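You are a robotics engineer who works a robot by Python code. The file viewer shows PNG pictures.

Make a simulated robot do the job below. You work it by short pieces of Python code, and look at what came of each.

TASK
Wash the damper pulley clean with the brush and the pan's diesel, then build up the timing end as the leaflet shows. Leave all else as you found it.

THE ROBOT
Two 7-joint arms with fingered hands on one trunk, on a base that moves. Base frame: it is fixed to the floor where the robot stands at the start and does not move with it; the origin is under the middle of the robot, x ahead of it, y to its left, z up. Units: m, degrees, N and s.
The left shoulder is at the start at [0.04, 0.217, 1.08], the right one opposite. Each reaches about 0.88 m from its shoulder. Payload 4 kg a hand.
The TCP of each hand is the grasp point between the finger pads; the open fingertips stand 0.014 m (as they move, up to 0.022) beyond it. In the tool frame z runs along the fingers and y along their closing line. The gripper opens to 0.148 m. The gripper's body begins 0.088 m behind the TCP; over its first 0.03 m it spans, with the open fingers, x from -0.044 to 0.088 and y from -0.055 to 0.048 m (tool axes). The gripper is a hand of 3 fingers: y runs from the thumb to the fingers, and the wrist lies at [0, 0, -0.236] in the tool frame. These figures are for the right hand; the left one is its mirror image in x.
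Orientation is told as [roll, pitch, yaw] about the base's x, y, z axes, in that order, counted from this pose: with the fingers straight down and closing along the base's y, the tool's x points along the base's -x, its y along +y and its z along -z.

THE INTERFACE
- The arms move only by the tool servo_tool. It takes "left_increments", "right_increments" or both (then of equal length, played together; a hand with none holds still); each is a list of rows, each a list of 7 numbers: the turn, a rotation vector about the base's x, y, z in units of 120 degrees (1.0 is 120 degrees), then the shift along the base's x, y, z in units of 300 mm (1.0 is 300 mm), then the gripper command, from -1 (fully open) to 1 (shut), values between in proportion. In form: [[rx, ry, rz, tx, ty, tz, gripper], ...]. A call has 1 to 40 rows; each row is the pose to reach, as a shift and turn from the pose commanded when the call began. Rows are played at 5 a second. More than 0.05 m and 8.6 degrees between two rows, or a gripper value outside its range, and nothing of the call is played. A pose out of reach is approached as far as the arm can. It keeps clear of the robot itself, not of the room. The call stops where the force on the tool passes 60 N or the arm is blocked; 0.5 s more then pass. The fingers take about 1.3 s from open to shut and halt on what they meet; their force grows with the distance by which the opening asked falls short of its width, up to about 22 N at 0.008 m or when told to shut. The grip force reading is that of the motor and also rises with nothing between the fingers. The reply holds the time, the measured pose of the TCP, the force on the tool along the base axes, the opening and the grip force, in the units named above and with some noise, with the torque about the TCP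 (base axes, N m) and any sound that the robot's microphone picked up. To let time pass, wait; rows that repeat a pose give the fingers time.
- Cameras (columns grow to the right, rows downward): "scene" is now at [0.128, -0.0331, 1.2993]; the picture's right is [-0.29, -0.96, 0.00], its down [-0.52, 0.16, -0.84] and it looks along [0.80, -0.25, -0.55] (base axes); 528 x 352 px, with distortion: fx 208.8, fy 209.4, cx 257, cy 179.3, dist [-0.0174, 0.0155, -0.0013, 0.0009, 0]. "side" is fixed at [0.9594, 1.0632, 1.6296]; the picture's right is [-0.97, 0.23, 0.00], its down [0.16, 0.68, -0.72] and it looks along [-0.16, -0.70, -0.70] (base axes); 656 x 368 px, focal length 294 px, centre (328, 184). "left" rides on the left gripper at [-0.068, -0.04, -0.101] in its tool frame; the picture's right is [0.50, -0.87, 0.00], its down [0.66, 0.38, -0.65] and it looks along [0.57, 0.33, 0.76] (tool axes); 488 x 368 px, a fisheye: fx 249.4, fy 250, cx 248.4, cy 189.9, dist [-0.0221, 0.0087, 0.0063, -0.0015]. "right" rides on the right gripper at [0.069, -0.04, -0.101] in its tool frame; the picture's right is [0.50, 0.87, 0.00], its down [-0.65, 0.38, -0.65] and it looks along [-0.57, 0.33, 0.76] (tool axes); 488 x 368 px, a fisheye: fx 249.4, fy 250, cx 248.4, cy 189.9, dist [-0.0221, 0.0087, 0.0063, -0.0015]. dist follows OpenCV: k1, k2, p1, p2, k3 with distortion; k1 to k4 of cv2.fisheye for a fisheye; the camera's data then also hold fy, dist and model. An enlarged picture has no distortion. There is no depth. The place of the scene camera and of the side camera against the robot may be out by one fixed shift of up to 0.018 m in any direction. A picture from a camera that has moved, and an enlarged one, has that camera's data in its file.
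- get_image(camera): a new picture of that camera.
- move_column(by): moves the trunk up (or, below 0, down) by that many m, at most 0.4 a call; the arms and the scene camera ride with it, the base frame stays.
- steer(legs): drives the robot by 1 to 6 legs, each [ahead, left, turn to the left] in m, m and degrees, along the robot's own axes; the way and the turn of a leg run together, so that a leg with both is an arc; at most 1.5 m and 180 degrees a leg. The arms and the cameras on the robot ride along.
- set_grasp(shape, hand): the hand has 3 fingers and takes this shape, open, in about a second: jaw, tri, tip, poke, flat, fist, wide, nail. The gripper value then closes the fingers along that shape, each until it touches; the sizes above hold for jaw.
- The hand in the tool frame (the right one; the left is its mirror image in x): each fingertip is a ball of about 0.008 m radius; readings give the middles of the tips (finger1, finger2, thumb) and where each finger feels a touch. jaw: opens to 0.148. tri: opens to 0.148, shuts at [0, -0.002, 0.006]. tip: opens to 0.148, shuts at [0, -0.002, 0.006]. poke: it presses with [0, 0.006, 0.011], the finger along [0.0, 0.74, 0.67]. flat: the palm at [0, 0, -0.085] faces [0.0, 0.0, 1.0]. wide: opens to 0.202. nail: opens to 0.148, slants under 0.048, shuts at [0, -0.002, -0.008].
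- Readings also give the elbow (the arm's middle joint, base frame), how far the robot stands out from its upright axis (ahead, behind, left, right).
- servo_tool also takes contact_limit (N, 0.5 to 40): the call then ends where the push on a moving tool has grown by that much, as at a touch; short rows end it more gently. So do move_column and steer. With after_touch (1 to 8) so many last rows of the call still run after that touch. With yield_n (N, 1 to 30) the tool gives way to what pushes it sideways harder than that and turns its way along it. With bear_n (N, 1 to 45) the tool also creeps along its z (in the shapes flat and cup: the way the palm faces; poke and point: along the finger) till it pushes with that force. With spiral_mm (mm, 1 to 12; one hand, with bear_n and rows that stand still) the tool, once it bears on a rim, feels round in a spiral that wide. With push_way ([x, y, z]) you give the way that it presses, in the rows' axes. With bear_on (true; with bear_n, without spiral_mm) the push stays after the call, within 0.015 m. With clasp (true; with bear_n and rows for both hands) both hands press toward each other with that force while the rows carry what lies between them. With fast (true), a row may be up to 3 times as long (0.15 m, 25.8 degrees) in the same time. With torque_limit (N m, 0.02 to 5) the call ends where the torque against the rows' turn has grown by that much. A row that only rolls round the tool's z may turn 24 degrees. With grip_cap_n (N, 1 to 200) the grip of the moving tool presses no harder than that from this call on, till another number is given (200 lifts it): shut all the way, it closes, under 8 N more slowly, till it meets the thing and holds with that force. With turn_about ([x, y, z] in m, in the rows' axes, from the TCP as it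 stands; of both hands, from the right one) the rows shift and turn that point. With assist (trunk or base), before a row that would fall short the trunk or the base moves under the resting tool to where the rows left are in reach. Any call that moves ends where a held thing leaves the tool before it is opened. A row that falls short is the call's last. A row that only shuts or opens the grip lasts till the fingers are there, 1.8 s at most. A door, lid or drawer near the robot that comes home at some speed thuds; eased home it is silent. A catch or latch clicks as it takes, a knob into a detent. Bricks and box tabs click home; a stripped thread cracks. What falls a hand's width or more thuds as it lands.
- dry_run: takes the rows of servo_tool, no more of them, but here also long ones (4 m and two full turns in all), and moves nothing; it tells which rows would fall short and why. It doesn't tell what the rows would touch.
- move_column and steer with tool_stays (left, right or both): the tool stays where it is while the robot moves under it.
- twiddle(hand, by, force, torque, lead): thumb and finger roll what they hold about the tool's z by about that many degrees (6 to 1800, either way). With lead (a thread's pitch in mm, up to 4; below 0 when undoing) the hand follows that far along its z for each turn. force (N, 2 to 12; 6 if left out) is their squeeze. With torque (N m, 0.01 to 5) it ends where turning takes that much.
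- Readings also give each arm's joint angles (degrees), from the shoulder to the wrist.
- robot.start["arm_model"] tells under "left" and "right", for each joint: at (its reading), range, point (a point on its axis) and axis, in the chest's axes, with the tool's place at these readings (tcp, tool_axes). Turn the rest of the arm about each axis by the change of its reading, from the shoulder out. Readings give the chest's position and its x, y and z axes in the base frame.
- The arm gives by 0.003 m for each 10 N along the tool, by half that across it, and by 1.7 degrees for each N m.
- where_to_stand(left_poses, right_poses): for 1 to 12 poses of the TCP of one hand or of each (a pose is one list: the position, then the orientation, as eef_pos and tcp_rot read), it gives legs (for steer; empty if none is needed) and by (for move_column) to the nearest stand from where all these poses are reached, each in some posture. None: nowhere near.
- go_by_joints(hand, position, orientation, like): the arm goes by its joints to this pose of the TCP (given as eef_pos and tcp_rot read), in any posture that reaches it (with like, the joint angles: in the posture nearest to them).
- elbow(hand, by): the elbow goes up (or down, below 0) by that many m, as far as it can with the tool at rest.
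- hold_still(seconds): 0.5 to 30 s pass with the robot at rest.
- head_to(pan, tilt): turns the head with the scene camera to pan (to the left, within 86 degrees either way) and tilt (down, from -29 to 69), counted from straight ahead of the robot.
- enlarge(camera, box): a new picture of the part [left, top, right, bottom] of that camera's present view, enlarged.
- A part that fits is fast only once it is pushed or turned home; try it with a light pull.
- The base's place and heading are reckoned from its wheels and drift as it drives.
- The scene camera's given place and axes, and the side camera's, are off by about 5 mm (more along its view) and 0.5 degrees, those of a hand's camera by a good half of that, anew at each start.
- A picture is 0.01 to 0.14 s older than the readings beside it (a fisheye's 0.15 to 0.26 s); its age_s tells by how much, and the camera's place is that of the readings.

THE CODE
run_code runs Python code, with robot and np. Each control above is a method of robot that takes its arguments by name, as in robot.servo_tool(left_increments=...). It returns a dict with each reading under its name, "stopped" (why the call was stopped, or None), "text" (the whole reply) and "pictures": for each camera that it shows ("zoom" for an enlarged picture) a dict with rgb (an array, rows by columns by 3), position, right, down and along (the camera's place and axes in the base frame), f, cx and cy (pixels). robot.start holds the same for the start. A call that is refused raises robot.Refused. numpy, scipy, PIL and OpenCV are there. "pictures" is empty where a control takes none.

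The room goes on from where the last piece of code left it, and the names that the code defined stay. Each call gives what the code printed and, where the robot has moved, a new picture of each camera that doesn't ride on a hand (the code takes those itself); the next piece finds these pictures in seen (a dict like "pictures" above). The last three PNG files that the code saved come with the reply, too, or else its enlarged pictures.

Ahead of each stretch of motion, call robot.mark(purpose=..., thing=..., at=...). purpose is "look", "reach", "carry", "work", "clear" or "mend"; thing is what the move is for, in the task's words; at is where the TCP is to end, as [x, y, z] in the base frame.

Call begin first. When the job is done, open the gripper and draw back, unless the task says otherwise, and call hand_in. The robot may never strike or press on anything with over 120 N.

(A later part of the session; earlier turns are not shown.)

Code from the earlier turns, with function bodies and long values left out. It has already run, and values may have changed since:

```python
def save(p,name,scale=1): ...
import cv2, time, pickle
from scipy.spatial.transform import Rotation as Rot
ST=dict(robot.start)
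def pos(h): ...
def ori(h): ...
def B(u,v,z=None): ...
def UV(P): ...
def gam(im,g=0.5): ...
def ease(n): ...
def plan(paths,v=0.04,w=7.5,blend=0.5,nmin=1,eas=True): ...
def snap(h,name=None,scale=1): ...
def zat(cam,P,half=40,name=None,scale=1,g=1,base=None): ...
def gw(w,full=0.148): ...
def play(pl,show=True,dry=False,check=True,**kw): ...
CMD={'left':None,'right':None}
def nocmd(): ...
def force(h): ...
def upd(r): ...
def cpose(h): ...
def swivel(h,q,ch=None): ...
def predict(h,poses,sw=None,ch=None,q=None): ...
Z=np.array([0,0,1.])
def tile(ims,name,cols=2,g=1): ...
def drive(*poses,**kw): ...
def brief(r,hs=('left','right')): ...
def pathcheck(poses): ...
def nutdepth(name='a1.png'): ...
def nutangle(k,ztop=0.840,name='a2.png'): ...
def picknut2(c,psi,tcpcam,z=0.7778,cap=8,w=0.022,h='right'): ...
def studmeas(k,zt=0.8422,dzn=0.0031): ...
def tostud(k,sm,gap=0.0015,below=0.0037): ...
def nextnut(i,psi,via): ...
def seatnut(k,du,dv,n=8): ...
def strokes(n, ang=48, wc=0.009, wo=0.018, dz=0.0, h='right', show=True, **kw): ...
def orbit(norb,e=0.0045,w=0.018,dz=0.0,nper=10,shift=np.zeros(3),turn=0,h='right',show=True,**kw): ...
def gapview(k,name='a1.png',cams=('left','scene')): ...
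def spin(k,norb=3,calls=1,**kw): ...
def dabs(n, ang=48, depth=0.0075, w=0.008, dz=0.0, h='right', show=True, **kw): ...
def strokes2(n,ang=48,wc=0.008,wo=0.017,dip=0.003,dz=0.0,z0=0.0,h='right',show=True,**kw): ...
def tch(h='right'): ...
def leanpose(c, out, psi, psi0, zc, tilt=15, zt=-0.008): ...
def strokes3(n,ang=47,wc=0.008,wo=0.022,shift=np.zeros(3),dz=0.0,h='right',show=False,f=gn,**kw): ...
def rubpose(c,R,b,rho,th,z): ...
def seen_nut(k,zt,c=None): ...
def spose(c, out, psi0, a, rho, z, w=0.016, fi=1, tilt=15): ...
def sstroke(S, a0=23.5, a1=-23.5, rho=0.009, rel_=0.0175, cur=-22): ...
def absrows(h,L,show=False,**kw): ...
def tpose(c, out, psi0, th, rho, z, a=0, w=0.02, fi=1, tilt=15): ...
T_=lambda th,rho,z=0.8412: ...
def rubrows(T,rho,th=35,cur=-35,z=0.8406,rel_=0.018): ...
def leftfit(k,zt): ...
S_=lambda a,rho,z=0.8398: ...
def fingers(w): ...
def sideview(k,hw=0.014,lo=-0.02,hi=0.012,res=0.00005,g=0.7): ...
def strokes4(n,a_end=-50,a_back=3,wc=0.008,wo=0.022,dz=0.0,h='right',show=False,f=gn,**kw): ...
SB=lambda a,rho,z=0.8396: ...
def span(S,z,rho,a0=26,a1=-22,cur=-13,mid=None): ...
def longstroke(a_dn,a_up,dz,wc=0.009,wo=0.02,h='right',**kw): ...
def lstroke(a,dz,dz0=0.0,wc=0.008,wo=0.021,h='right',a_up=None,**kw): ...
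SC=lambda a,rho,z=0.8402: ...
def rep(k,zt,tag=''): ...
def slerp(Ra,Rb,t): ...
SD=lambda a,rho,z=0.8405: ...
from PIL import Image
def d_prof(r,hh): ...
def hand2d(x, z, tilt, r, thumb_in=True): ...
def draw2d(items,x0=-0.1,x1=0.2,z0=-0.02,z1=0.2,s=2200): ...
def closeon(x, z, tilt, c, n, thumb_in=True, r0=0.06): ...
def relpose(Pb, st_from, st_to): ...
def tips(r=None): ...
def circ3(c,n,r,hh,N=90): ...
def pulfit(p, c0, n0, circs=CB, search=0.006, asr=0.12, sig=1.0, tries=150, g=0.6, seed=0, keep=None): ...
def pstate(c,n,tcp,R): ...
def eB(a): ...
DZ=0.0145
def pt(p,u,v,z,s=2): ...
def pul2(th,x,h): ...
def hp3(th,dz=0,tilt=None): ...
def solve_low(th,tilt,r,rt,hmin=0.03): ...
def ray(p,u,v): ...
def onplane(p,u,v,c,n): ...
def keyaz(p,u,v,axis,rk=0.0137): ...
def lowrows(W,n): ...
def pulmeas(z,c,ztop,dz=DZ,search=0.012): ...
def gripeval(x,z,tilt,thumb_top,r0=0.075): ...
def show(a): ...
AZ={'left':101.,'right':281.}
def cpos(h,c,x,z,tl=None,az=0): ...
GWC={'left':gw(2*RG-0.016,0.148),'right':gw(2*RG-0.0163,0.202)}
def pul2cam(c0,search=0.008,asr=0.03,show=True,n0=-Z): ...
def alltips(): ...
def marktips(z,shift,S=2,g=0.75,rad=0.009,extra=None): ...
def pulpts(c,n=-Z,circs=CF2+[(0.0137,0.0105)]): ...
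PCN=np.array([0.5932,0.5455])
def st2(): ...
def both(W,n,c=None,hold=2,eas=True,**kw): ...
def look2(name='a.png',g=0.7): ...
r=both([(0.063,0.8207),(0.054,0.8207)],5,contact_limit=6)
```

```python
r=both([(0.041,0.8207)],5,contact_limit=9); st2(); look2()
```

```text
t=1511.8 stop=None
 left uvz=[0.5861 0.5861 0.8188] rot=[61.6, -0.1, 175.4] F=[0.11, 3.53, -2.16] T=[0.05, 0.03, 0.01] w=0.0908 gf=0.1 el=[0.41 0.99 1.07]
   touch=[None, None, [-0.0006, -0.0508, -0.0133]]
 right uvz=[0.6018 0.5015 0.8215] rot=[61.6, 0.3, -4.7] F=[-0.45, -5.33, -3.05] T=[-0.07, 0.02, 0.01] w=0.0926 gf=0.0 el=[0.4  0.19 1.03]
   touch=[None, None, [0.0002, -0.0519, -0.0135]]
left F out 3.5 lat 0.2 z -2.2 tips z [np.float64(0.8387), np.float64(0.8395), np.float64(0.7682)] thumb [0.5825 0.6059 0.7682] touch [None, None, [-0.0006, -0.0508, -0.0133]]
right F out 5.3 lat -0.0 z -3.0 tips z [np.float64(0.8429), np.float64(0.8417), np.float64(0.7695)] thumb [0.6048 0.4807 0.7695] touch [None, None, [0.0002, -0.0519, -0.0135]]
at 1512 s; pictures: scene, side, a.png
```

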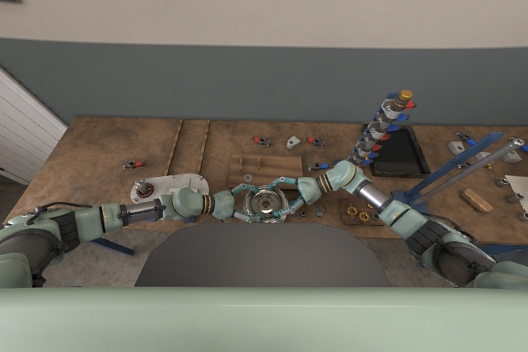

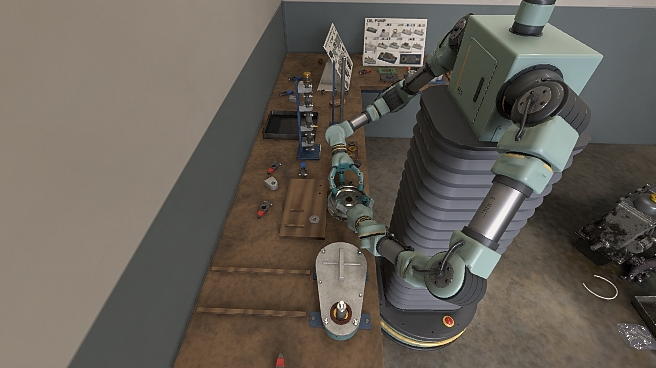

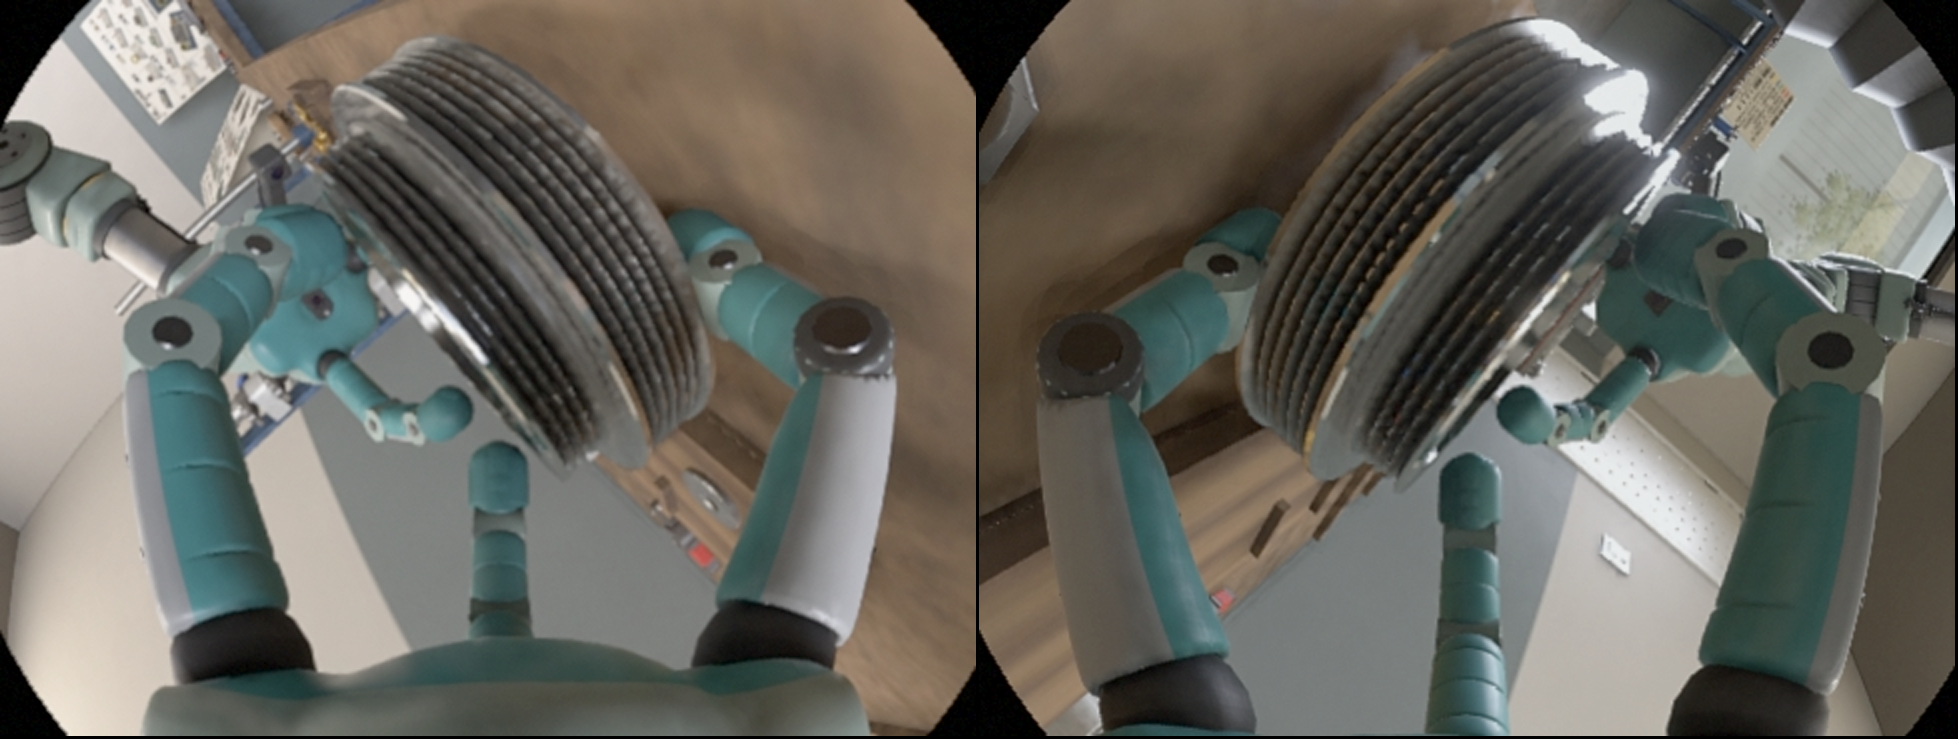

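```python
robot.mark(purpose='carry',thing='damper pulley',at=[float(x) for x in B(0.64,0.92,0.885)])
r=both([(0.038,0.8325)],6,hold=3); st2(); look2()
z1=zat('scene',B(*PCN,0.85),(42,28)); z2=zat('side',B(*PCN,0.85),(48,27)); tile([z1['rgb'],z2['rgb']],'b.png',g=0.75)
```

```text
t=1514.3 stop=None
 left uvz=[0.5825 0.584  0.8291] rot=[61.8, -0.3, 175.6] F=[0.63, 6.12, -9.89] T=[-0.16, 0.02, 0.01] w=0.0894 gf=0.9 el=[0.42 1.   1.08]
   touch=[None, None, [0.0008, -0.0586, -0.0136]]
 right uvz=[0.6015 0.5056 0.8287] rot=[61.8, 0.6, -4.8] F=[-0.27, -5.98, -9.16] T=[0.19, 0.01, -0.02] w=0.09 gf=0.1 el=[0.4  0.18 1.03]
   touch=[None, None, [-0.0009, -0.0582, -0.0125]]
left F out 6.2 lat -0.1 z -9.9 tips z [np.float64(0.8476), np.float64(0.8468), np.float64(0.7711)] thumb [0.5769 0.6093 0.7711] touch [None, None, [0.0008, -0.0586, -0.0136]]
right F out 6.0 lat 0.2 z -9.2 tips z [np.float64(0.8478), np.float64(0.8478), np.float64(0.7711)] thumb [0.6057 0.4797 0.7711] touch [None, None, [-0.0009, -0.0582, -0.0125]]
at 1514 s; pictures: scene, side, a.png, b.png
```

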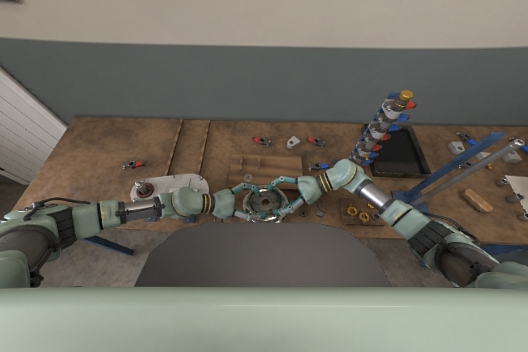

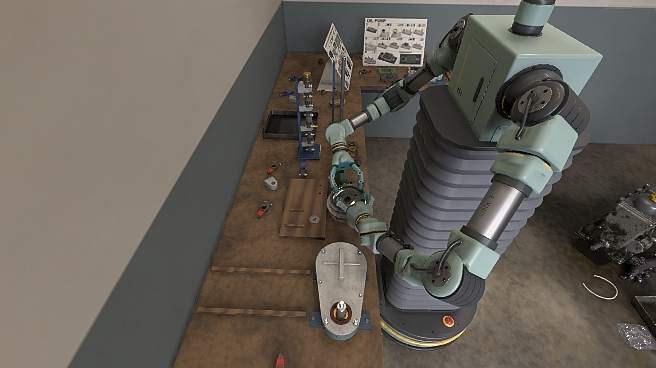

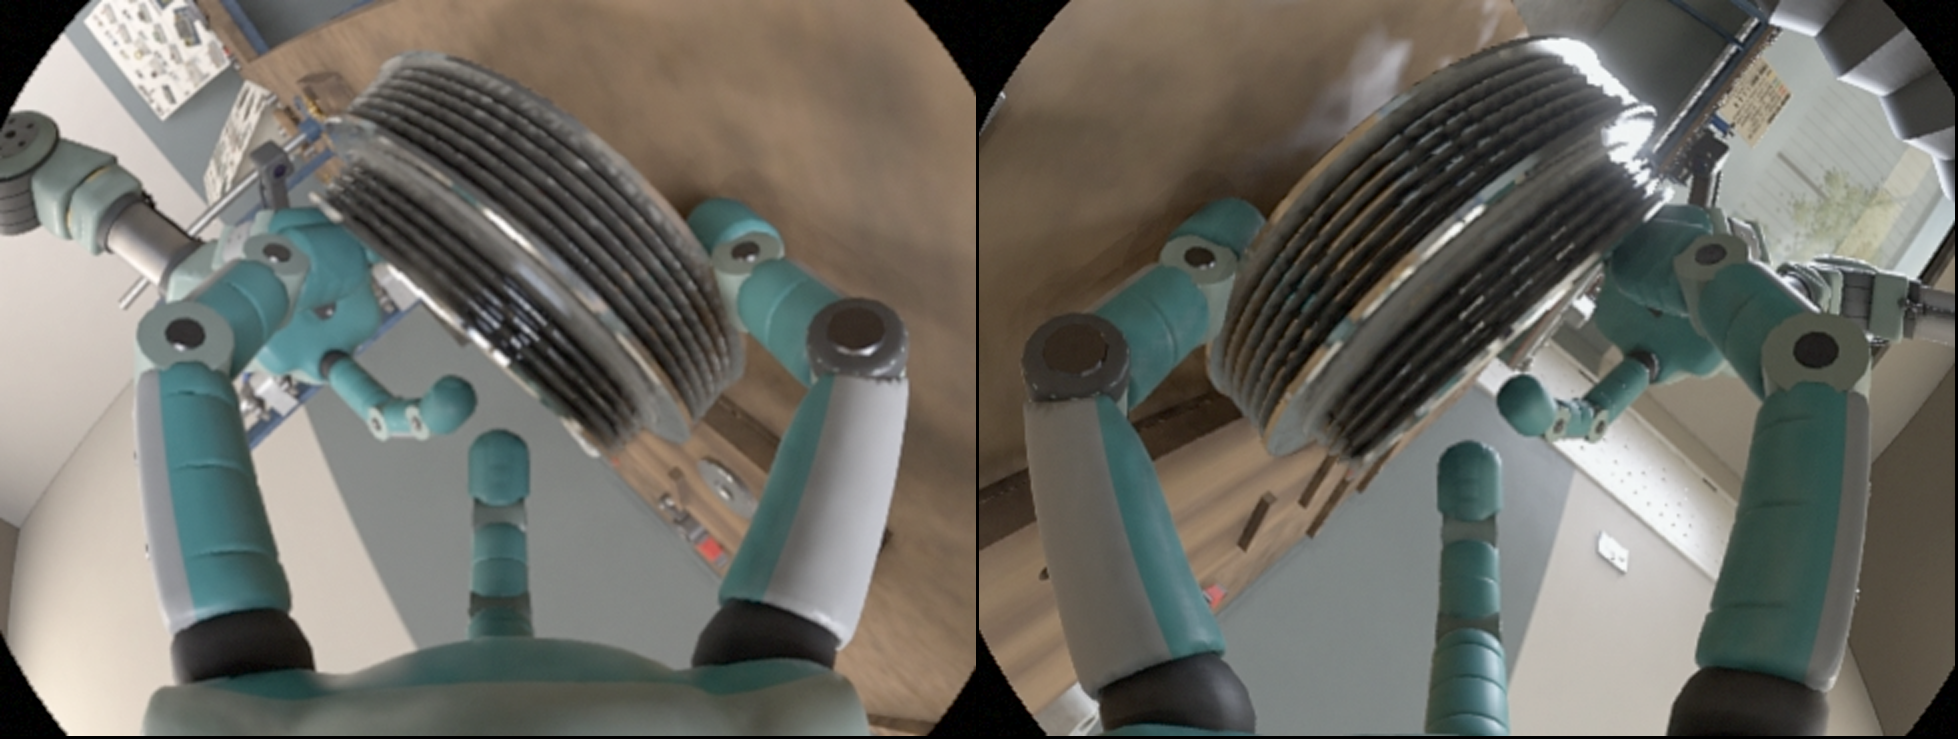

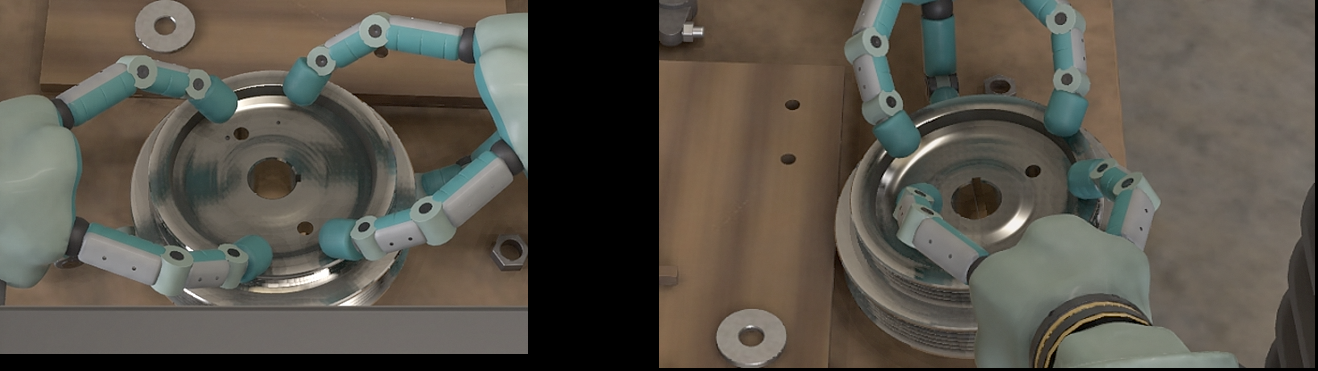

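```python
FULL={'left':0.148,'right':0.202}
pl={h:[cpose(h)+(gw(w_,FULL[h]),) for w_ in (0.084,0.078,0.072,0.066,0.060,0.054,0.050,0.050,0.050)] for h in('left','right')}
r=play(pl,check=False,grip_cap_n=12); st2(); look2()
for h in pl: GWC[h]=pl[h][-1][2]
print(ST['left_fingertips'],ST['right_fingertips'])
z1=zat('scene',B(*PCN,0.85),(42,28)); z2=zat('side',B(*PCN,0.85),(48,27)); tile([z1['rgb'],z2['rgb']],'b.png',g=0.75)
```

```text
t=1516.4 stop=None
 left uvz=[0.5833 0.5854 0.8267] rot=[61.6, -0.4, 175.6] F=[0.49, 7.43, -10.62] T=[-0.11, 0.07, 0.07] w=0.0747 gf=12.0 el=[0.42 1.   1.08]
   touch=[[-0.0361, 0.0151, -0.0003], None, [0.0016, -0.0532, -0.0143]]
 right uvz=[0.6008 0.5031 0.8285] rot=[61.5, 0.5, -4.8] F=[-0.58, -7.51, -5.99] T=[0.11, 0.02, -0.05] w=0.0714 gf=12.0 el=[0.4  0.18 1.03]
   touch=[[0.0357, 0.0134, -0.0008], None, [-0.0006, -0.0537, -0.014]]
left F out 7.4 lat 0.1 z -10.6 tips z [np.float64(0.8407), np.float64(0.8385), np.float64(0.7759)] thumb [0.5785 0.6069 0.7759] touch [[-0.0361, 0.0151, -0.0003], None, [0.0016, -0.0532, -0.0143]]
right F out 7.5 lat 0.0 z -6.0 tips z [np.float64(0.8396), np.float64(0.8386), np.float64(0.7778)] thumb [0.6044 0.4826 0.7778] touch [[0.0357, 0.0134, -0.0008], None, [-0.0006, -0.0537, -0.014]]
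[[-0.0288, 0.0175, 0.0033], [0.0283, 0.0159, 0.0041], [-0.0002, -0.0552, 0.0048]] [[0.0244, 0.0147, 0.0043], [-0.025, 0.0135, 0.0032], [-0.0002, -0.0545, 0.0059]]
at 1516 s; pictures: scene, side, a.png, b.png
```

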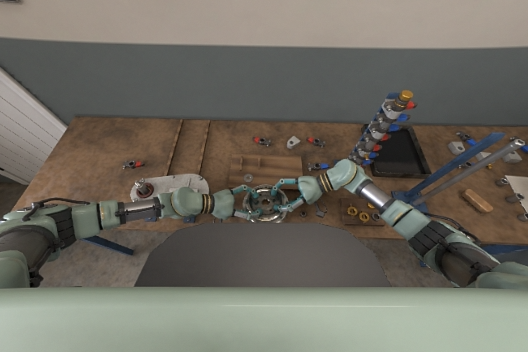

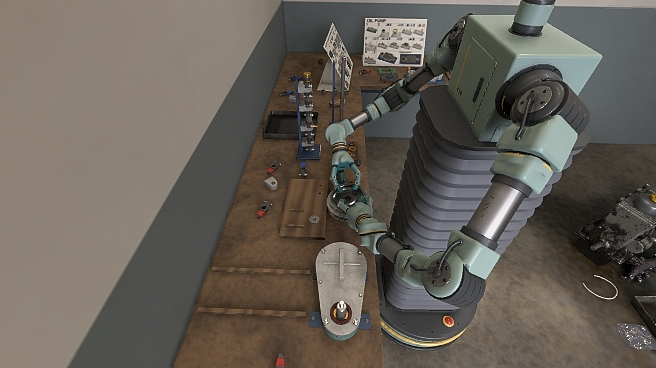

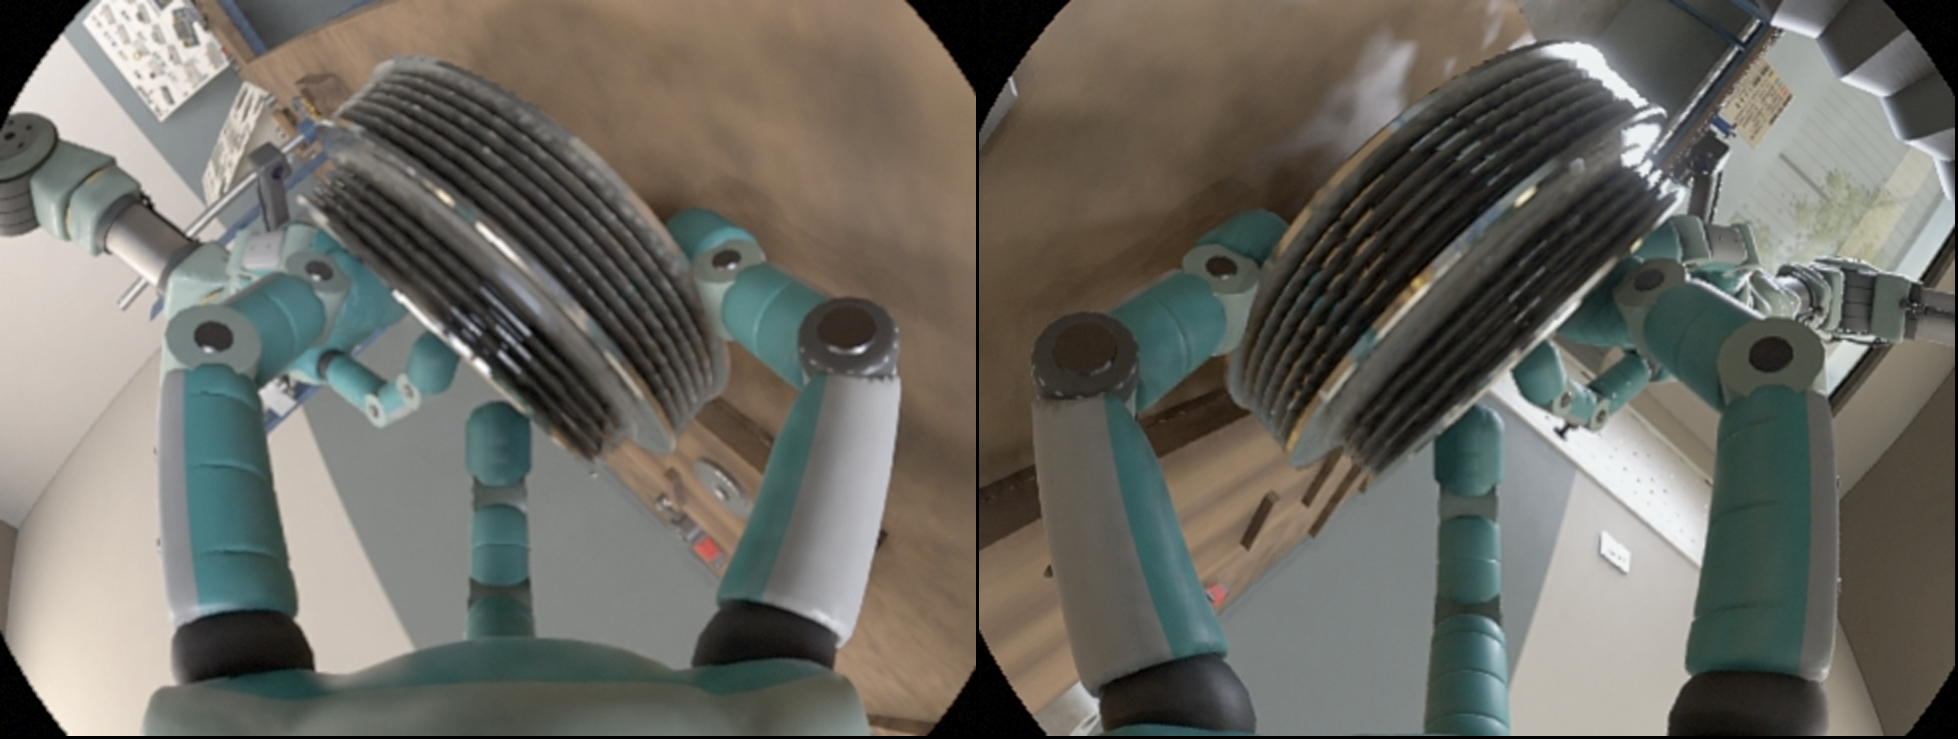

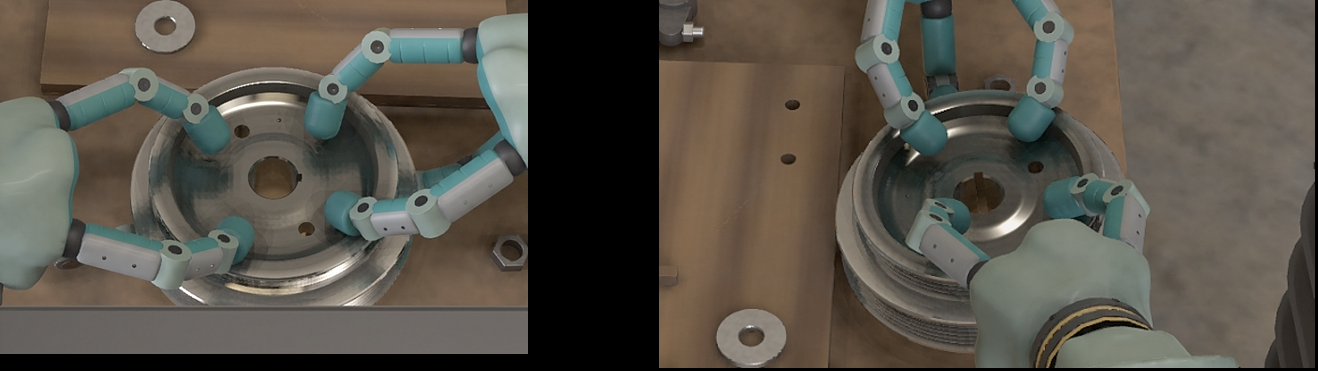

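```python
SH_SC=B(-0.0007,-0.0077,DZ); SH_SD=B(0.0002,0.0006,DZ)
CF3=[(0.0685,0),(0.0565,0),(0.0785,0.0195),(0.0785,0.048),(0.0135,0.0105)]
def fit2(z1,z2,c0,n0,search=0.008,asr=0.2,tries=400):
    out=[];ov=[]
    for z,sh in((z1,SH_SC),(z2,SH_SD)):
        c,n,sc,o=pulfit(z,c0+sh,n0,circs=CF3,search=search,asr=asr,sig=1.2,tries=tries); c=c-sh; ov.append(o); out.append((c,n))
        print('score %.2f front'%sc,UV(c),'n',UV(n),'hub end',UV(c+0.07*n))
    return out,ov
F_,ov=fit2(z1,z2,B(0.598,0.545,0.835),-Z); save(ov[0],'a.png'); save(ov[1],'b.png',1.6)
```

```text
score 2.50 front [0.5995 0.5472 0.8367] n [-0.1522 -0.0458 -0.9873] hub end [0.5889 0.544  0.7676]
score 2.27 front [0.5992 0.541  0.8303] n [-0.1103 -0.0416 -0.993 ] hub end [0.5915 0.5381 0.7608]
at 1516 s; pictures: a.png, b.png
```

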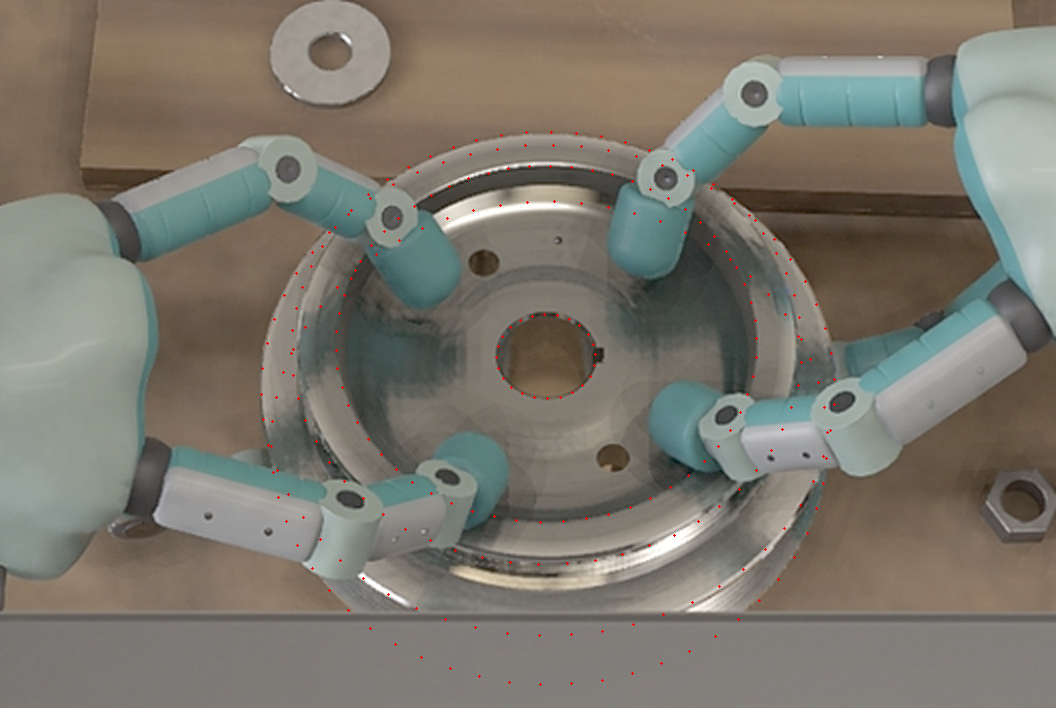

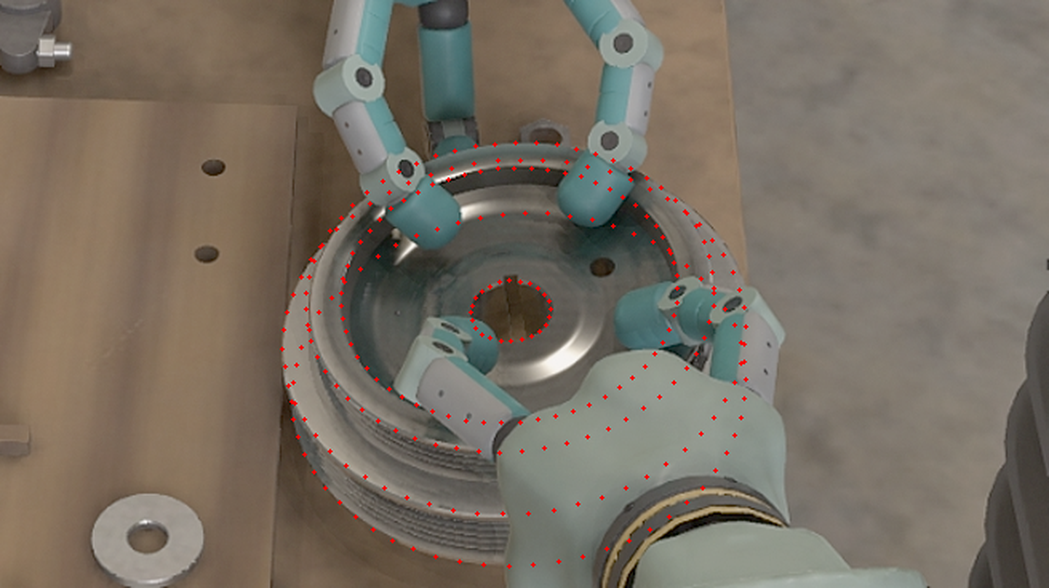

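```python
GWC={'left':1.0,'right':1.0}
r=both([(0.038,0.8405)],5,hold=4,grip_cap_n=200,check=False); st2(); look2()
print(ST['left_fingertips'],ST['right_fingertips'])
z1=zat('scene',B(*PCN,0.86),(42,28)); z2=zat('side',B(*PCN,0.86),(48,27))
F_,ov=fit2(z1,z2,B(0.596,0.545,0.846),-Z); tile([ov[0],cv2.resize(ov[1],None,fx=1.5,fy=1.5)],'b.png')
```

```text
t=1518.4 stop=None
 left uvz=[0.5837 0.5891 0.835 ] rot=[61.6, -0.3, 175.7] F=[0.83, 12.31, -11.78] T=[-0.18, 0.05, 0.07] w=0.0613 gf=22.2 el=[0.42 1.01 1.09]
   touch=[[-0.0192, 0.0079, 0.0034], [0.0146, 0.0047, 0.0085], [-0.0004, -0.0485, -0.0151]]
 right uvz=[0.6011 0.5029 0.836 ] rot=[61.5, 0.5, -4.8] F=[-1.3, -12.09, -10.94] T=[0.18, 0.02, -0.01] w=0.0607 gf=21.7 el=[0.4  0.18 1.04]
   touch=[[0.0164, 0.0058, 0.0034], [-0.0118, 0.0035, 0.0069], [-0.0011, -0.048, -0.0146]]
left F out 12.3 lat 0.1 z -11.8 tips z [np.float64(0.8463), np.float64(0.8429), np.float64(0.7909)] thumb [0.5802 0.6067 0.7909] touch [[-0.0192, 0.0079, 0.0034], [0.0146, 0.0047, 0.0085], [-0.0004, -0.0485, -0.0151]]
right F out 12.2 lat -0.3 z -10.9 tips z [np.float64(0.8446), np.float64(0.8439), np.float64(0.7939)] thumb [0.6042 0.485  0.7939] touch [[0.0164, 0.0058, 0.0034], [-0.0118, 0.0035, 0.0069], [-0.0011, -0.048, -0.0146]]
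[[-0.0154, 0.0124, -0.0007], [0.0151, 0.0091, 0.0001], [0.0002, -0.0473, 0.0052]] [[0.0126, 0.0096, -0.0002], [-0.0128, 0.009, -0.0003], [-0.0001, -0.0457, 0.0041]]
score 2.53 front [0.5973 0.547  0.8461] n [-0.0557 -0.0268 -0.9981] hub end [0.5934 0.5452 0.7763]
score 2.30 front [0.5948 0.5433 0.8462] n [-0.0415 -0.0299 -0.9987] hub end [0.5919 0.5412 0.7763]
at 1518 s; pictures: scene, side, a.png
```

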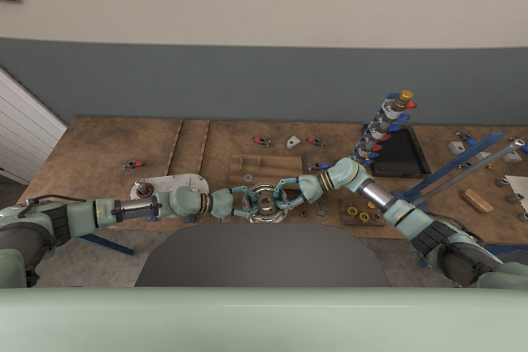

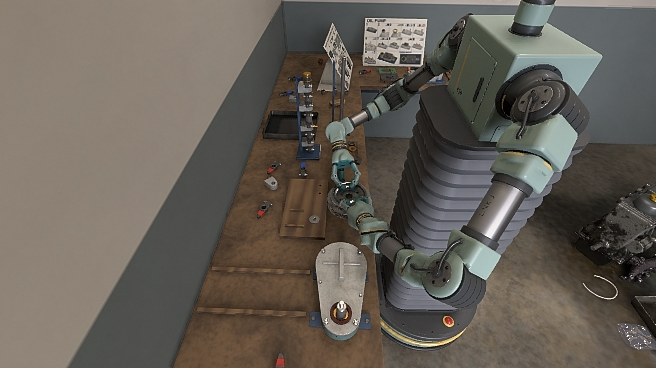

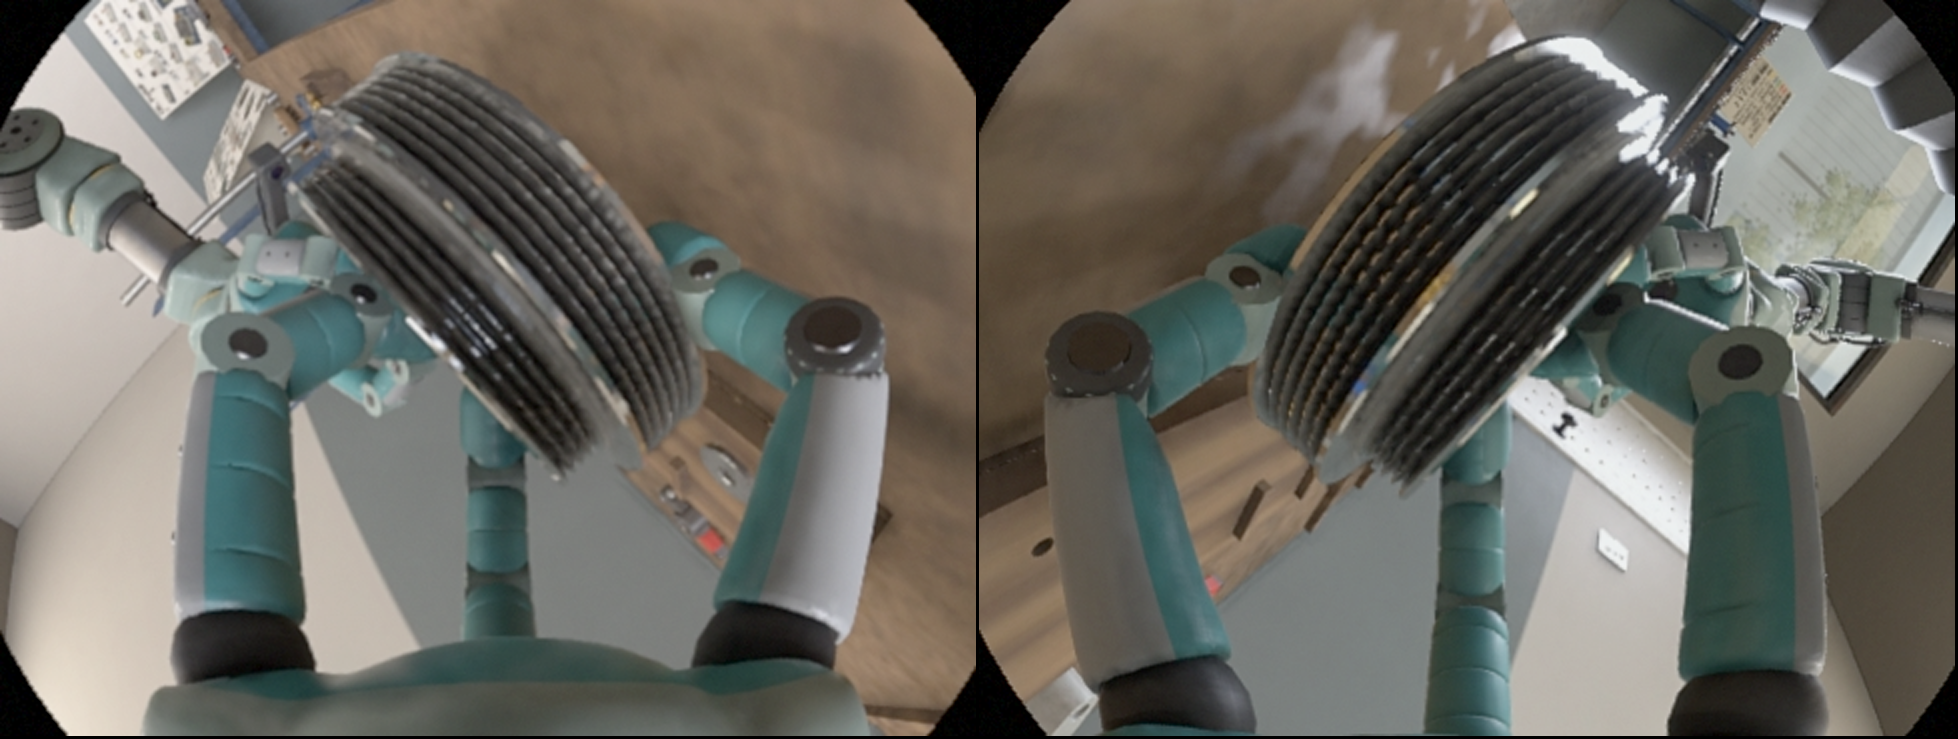

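```python
def rigrows(steps,rots=None,pivot=None):
    steps=np.atleast_2d(np.array(steps,float)); rots=np.zeros_like(steps) if rots is None else np.atleast_2d(np.array(rots,float)); a={}
    for h in('left','right'):
        P=pos(h); pv=(pos('left')+pos('right'))/2 if pivot is None else pivot
        a[h+'_increments']=[list(w/120)+list((s+Rot.from_rotvec(w,degrees=True).apply(P-pv)-(P-pv))/0.3)+[GWC[h]] for s,w in zip(steps,rots)]
    return a
def rig(step,rot=(0,0,0),n=6,pivot=None,hold=2,eas=True,show=True,**kw):
    t=np.r_[ease(n)[0] if eas else np.arange(1,n+1)/n,[1]*hold][:,None]
    r=upd(robot.servo_tool(**rigrows(t*np.array(step),t*np.array(rot),pivot),**kw)); nocmd()
    if show: brief(r)
    return r
print(ST['left_joint angles'],swivel('left',np.array(ST['left_joint angles'])))
for h in('left','right'):
    for sw in ((None,-15) if h=='left' else (None,)):
        print(h,sw); predict(h,[(pos(h)+B(du,dv,dz),ori(h)) for du,dv,dz in((0,0,0),(0.01,-0.005,0.09),(0.03,-0.01,0.185),(0.03,-0.01,0.06))],sw=sw)
d=robot.dry_run(**rigrows([B(0.03,-0.01,0.185)*t for t in np.linspace(0.1,1,10)])); print(d['text'])
pathcheck([(0.214,0.997,0.1)])
```

```text
[37.4, 41.5, -88.8, 97.0, -65.3, 13.3, 96.4] 0.16303816279516728
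left None
[0.5837 0.5891 0.835 ] q [ 37.  41. -89.  96. -63.  14.  94.] err 0.000 sw 0 el [0.43 1.   1.09] (np.float64(0.052), 'cam-bench')
[0.5937 0.5841 0.925 ] q [  47.   46.  -90.  111. -104.   16.  143.] err 0.000 sw 0 el [0.45 1.03 1.14] (np.float64(0.142), 'cam-bench')
[0.6137 0.5791 1.02  ] q [  60.   48.  -91.  121. -114.   23.  162.] err 0.000 sw 0 el [0.48 1.04 1.19] (np.float64(0.237), 'cam-bench')
[0.6137 0.5791 0.895 ] q [ 46.  42. -91. 102. -83.  15. 122.] err 0.000 sw 0 el [0.46 1.01 1.12] (np.float64(0.112), 'cam-bench')
left -15
[0.5837 0.5891 0.835 ] q [ 25.  39. -69.  96. -88.  28. 104.] err 0.000 sw -15 el [0.38 0.99 1.06] (np.float64(0.052), 'cam-bench')
[0.5937 0.5841 0.925 ] q [  32.   44.  -69.  111. -108.   32.  132.] err 0.000 sw -15 el [0.41 1.02 1.09] (np.float64(0.142), 'cam-bench')
[0.6137 0.5791 1.02  ] q [  44.   46.  -68.  121. -115.   39.  149.] err 0.000 sw -15 el [0.44 1.03 1.13] (np.float64(0.237), 'cam-bench')
[0.6137 0.5791 0.895 ] q [ 33.  41. -71. 102. -98.  30. 121.] err 0.000 sw -15 el [0.42 1.   1.08] (np.float64(0.112), 'cam-bench')
right None
[0.6011 0.5029 0.836 ] q [ 24.  31. -47.  76. -98.  79.  65.] err 0.000 sw -31 el [0.4  0.18 1.04] (np.float64(0.049), 'wrist-pattern')
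[0.6111 0.4979 0.926 ] q [ 28.  36. -44.  91. -99.  81.  79.] err 0.000 sw -31 el [0.41 0.15 1.06] (np.float64(0.038), 'wrist-pattern')
[0.6311 0.4929 1.021 ] q [ 36.  40. -43.  99. -97.  84.  90.] err 0.000 sw -31 el [0.44 0.13 1.1 ] (np.float64(0.021), 'wrist-pattern')
[0.6311 0.4929 0.896 ] q [ 30.  33. -46.  81. -98.  83.  71.] err 0.000 sw -31 el [0.42 0.17 1.06] (np.float64(0.02), 'wrist-pattern')
every row is in reach
left fingertips at the last pose, as now bent (base frame): [[0.731, 0.383, 1.036], [0.761, 0.381, 1.035], [0.748, 0.405, 0.982]]
right fingertips at the last pose, as now bent (base frame): [[0.728, 0.316, 1.036], [0.754, 0.314, 1.035], [0.739, 0.293, 0.984]]
[0.214 0.997 0.1  ] gap bench 0.061 side 0.907 legs 0.088 umin 0.20
at 1518 s; pictures: scene, side
```

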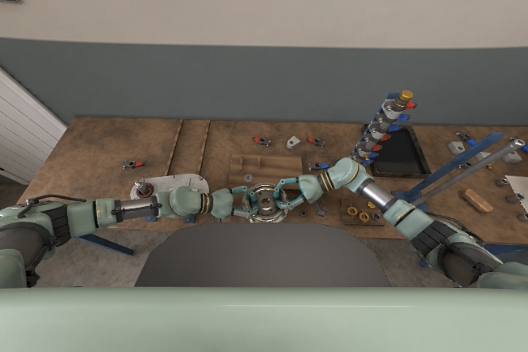

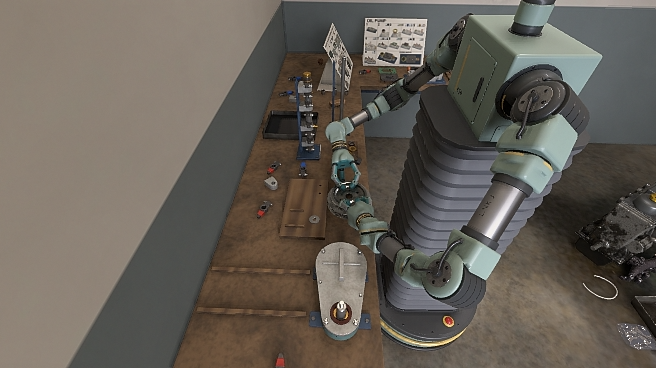

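```python
r=upd(robot.elbow(hand='left',by=-0.035)); nocmd(); brief(r); print(ST['left_joint angles']); st2()
```

```text
t=1519.6 stop=None
 left uvz=[0.5835 0.589  0.8349] rot=[61.6, -0.3, 175.6] F=[0.5, 12.1, -11.1] T=[-0.17, 0.06, 0.01] w=0.0613 gf=21.5 el=[0.38 1.   1.06]
   touch=[[-0.0191, 0.0083, 0.004], [0.0147, 0.0049, 0.0095], [0.0001, -0.0482, -0.0149]]
 right uvz=[0.6009 0.5028 0.8359] rot=[61.5, 0.5, -4.8] F=[-1.8, -11.6, -11.7] T=[0.17, 0.02, -0.01] w=0.0607 gf=22.1 el=[0.4  0.18 1.04]
   touch=[[0.0161, 0.006, 0.0029], [-0.012, 0.003, 0.0073], [-0.0006, -0.0477, -0.0151]]
[26.2, 40.0, -71.1, 97.1, -87.9, 25.9, 105.6]
left F out 12.1 lat 0.5 z -11.1 tips z [np.float64(0.8462), np.float64(0.8428), np.float64(0.7908)] thumb [0.58   0.6065 0.7908] touch [[-0.0191, 0.0083, 0.004], [0.0147, 0.0049, 0.0095], [0.0001, -0.0482, -0.0149]]
right F out 11.7 lat -0.9 z -11.7 tips z [np.float64(0.8445), np.float64(0.8438), np.float64(0.7938)] thumb [0.604  0.4848 0.7938] touch [[0.0161, 0.006, 0.0029], [-0.012, 0.003, 0.0073], [-0.0006, -0.0477, -0.0151]]
at 1520 s; pictures: scene, side
```

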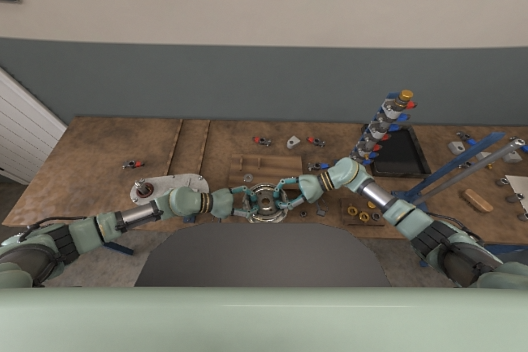

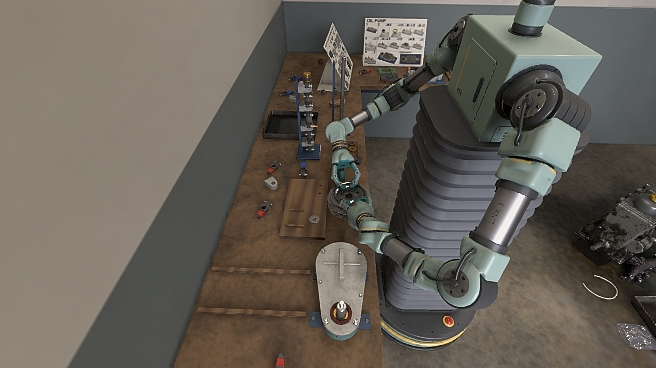

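```python
robot.mark(purpose='carry',thing='damper pulley',at=[float(x) for x in B(0.64,0.92,0.885)])
r=rig(B(0.016,0,0.18),B(1.6,-2.75,0),n=14,hold=1)
assert not r['stopped'] and force('left')[2]+force('right')[2]<-19
print(ST['left_joint angles'],ST['right_joint angles'])
r=drive((0.227,0.988,0.1)); st2()
look2()
mid=(pos('left')+pos('right'))/2
z1=zat('scene',mid+Z*0.02,(54,36)); z2=zat('side',mid-Z*0.06,(96,54)); save(gam(z1['rgb'],0.75),'b.png',2); save(gam(z2['rgb'],0.75),'c.png',1.6)
```

```text
t=1522.9 stop=None
 left uvz=[0.6004 0.5874 1.0159] rot=[60.4, 2.2, 175.9] F=[0.5, 13.4, -10.7] T=[-0.15, 0.07, 0.07] w=0.0608 gf=21.8 el=[0.42 1.04 1.13]
   touch=[[-0.0173, 0.0068, 0.0062], [0.0141, 0.0053, 0.0095], [0.0002, -0.048, -0.0148]]
 right uvz=[0.6191 0.5024 1.0153] rot=[62.7, -2.4, -4.9] F=[-1.1, -13.8, -12.0] T=[0.09, 0.04, 0.02] w=0.0604 gf=21.7 el=[0.42 0.13 1.08]
   touch=[[0.0151, 0.0059, 0.0047], [-0.0119, 0.0024, 0.007], [-0.0005, -0.0482, -0.0153]]
[39.8, 48.0, -65.7, 125.1, -121.8, 41.2, 150.9] [31.8, 39.3, -39.7, 103.8, -99.2, 82.3, 90.4]
t=1525.8 stop=None
 left uvz=[0.6213 1.0016 1.0156] rot=[60.3, 2.6, 175.0] F=[1.2, 12.6, -11.4] T=[-0.14, 0.06, 0.08] w=0.0611 gf=22.1 el=[0.45 1.46 1.13]
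   touch=[[-0.0171, 0.0069, 0.0067], [0.0134, 0.0045, 0.0088], [0.0007, -0.0477, -0.015]]
 right uvz=[0.6395 0.9154 1.0164] rot=[62.8, -2.4, -5.4] F=[-2.3, -13.2, -11.8] T=[0.07, 0.0, -0.02] w=0.0602 gf=22.6 el=[0.44 0.55 1.08]
   touch=[[0.0146, 0.0061, 0.0057], [-0.0122, 0.0031, 0.0074], [0.0001, -0.0476, -0.0146]]
stand uv [0.2304 0.9874] hd -0.3 chest z 1.3237
left F out 12.7 lat -0.2 z -11.4 tips z [np.float64(1.026), np.float64(1.0241), np.float64(0.9735)] thumb [0.6197 1.0197 0.9735] touch [[-0.0171, 0.0069, 0.0067], [0.0134, 0.0045, 0.0088], [0.0007, -0.0477, -0.015]]
right F out 13.3 lat -1.3 z -11.8 tips z [np.float64(1.0245), np.float64(1.0251), np.float64(0.9739)] thumb [0.6444 0.8988 0.9739] touch [[0.0146, 0.0061, 0.0057], [-0.0122, 0.0031, 0.0074], [0.0001, -0.0476, -0.0146]]
at 1526 s; pictures: scene, side, a.png, b.png, c.png
```

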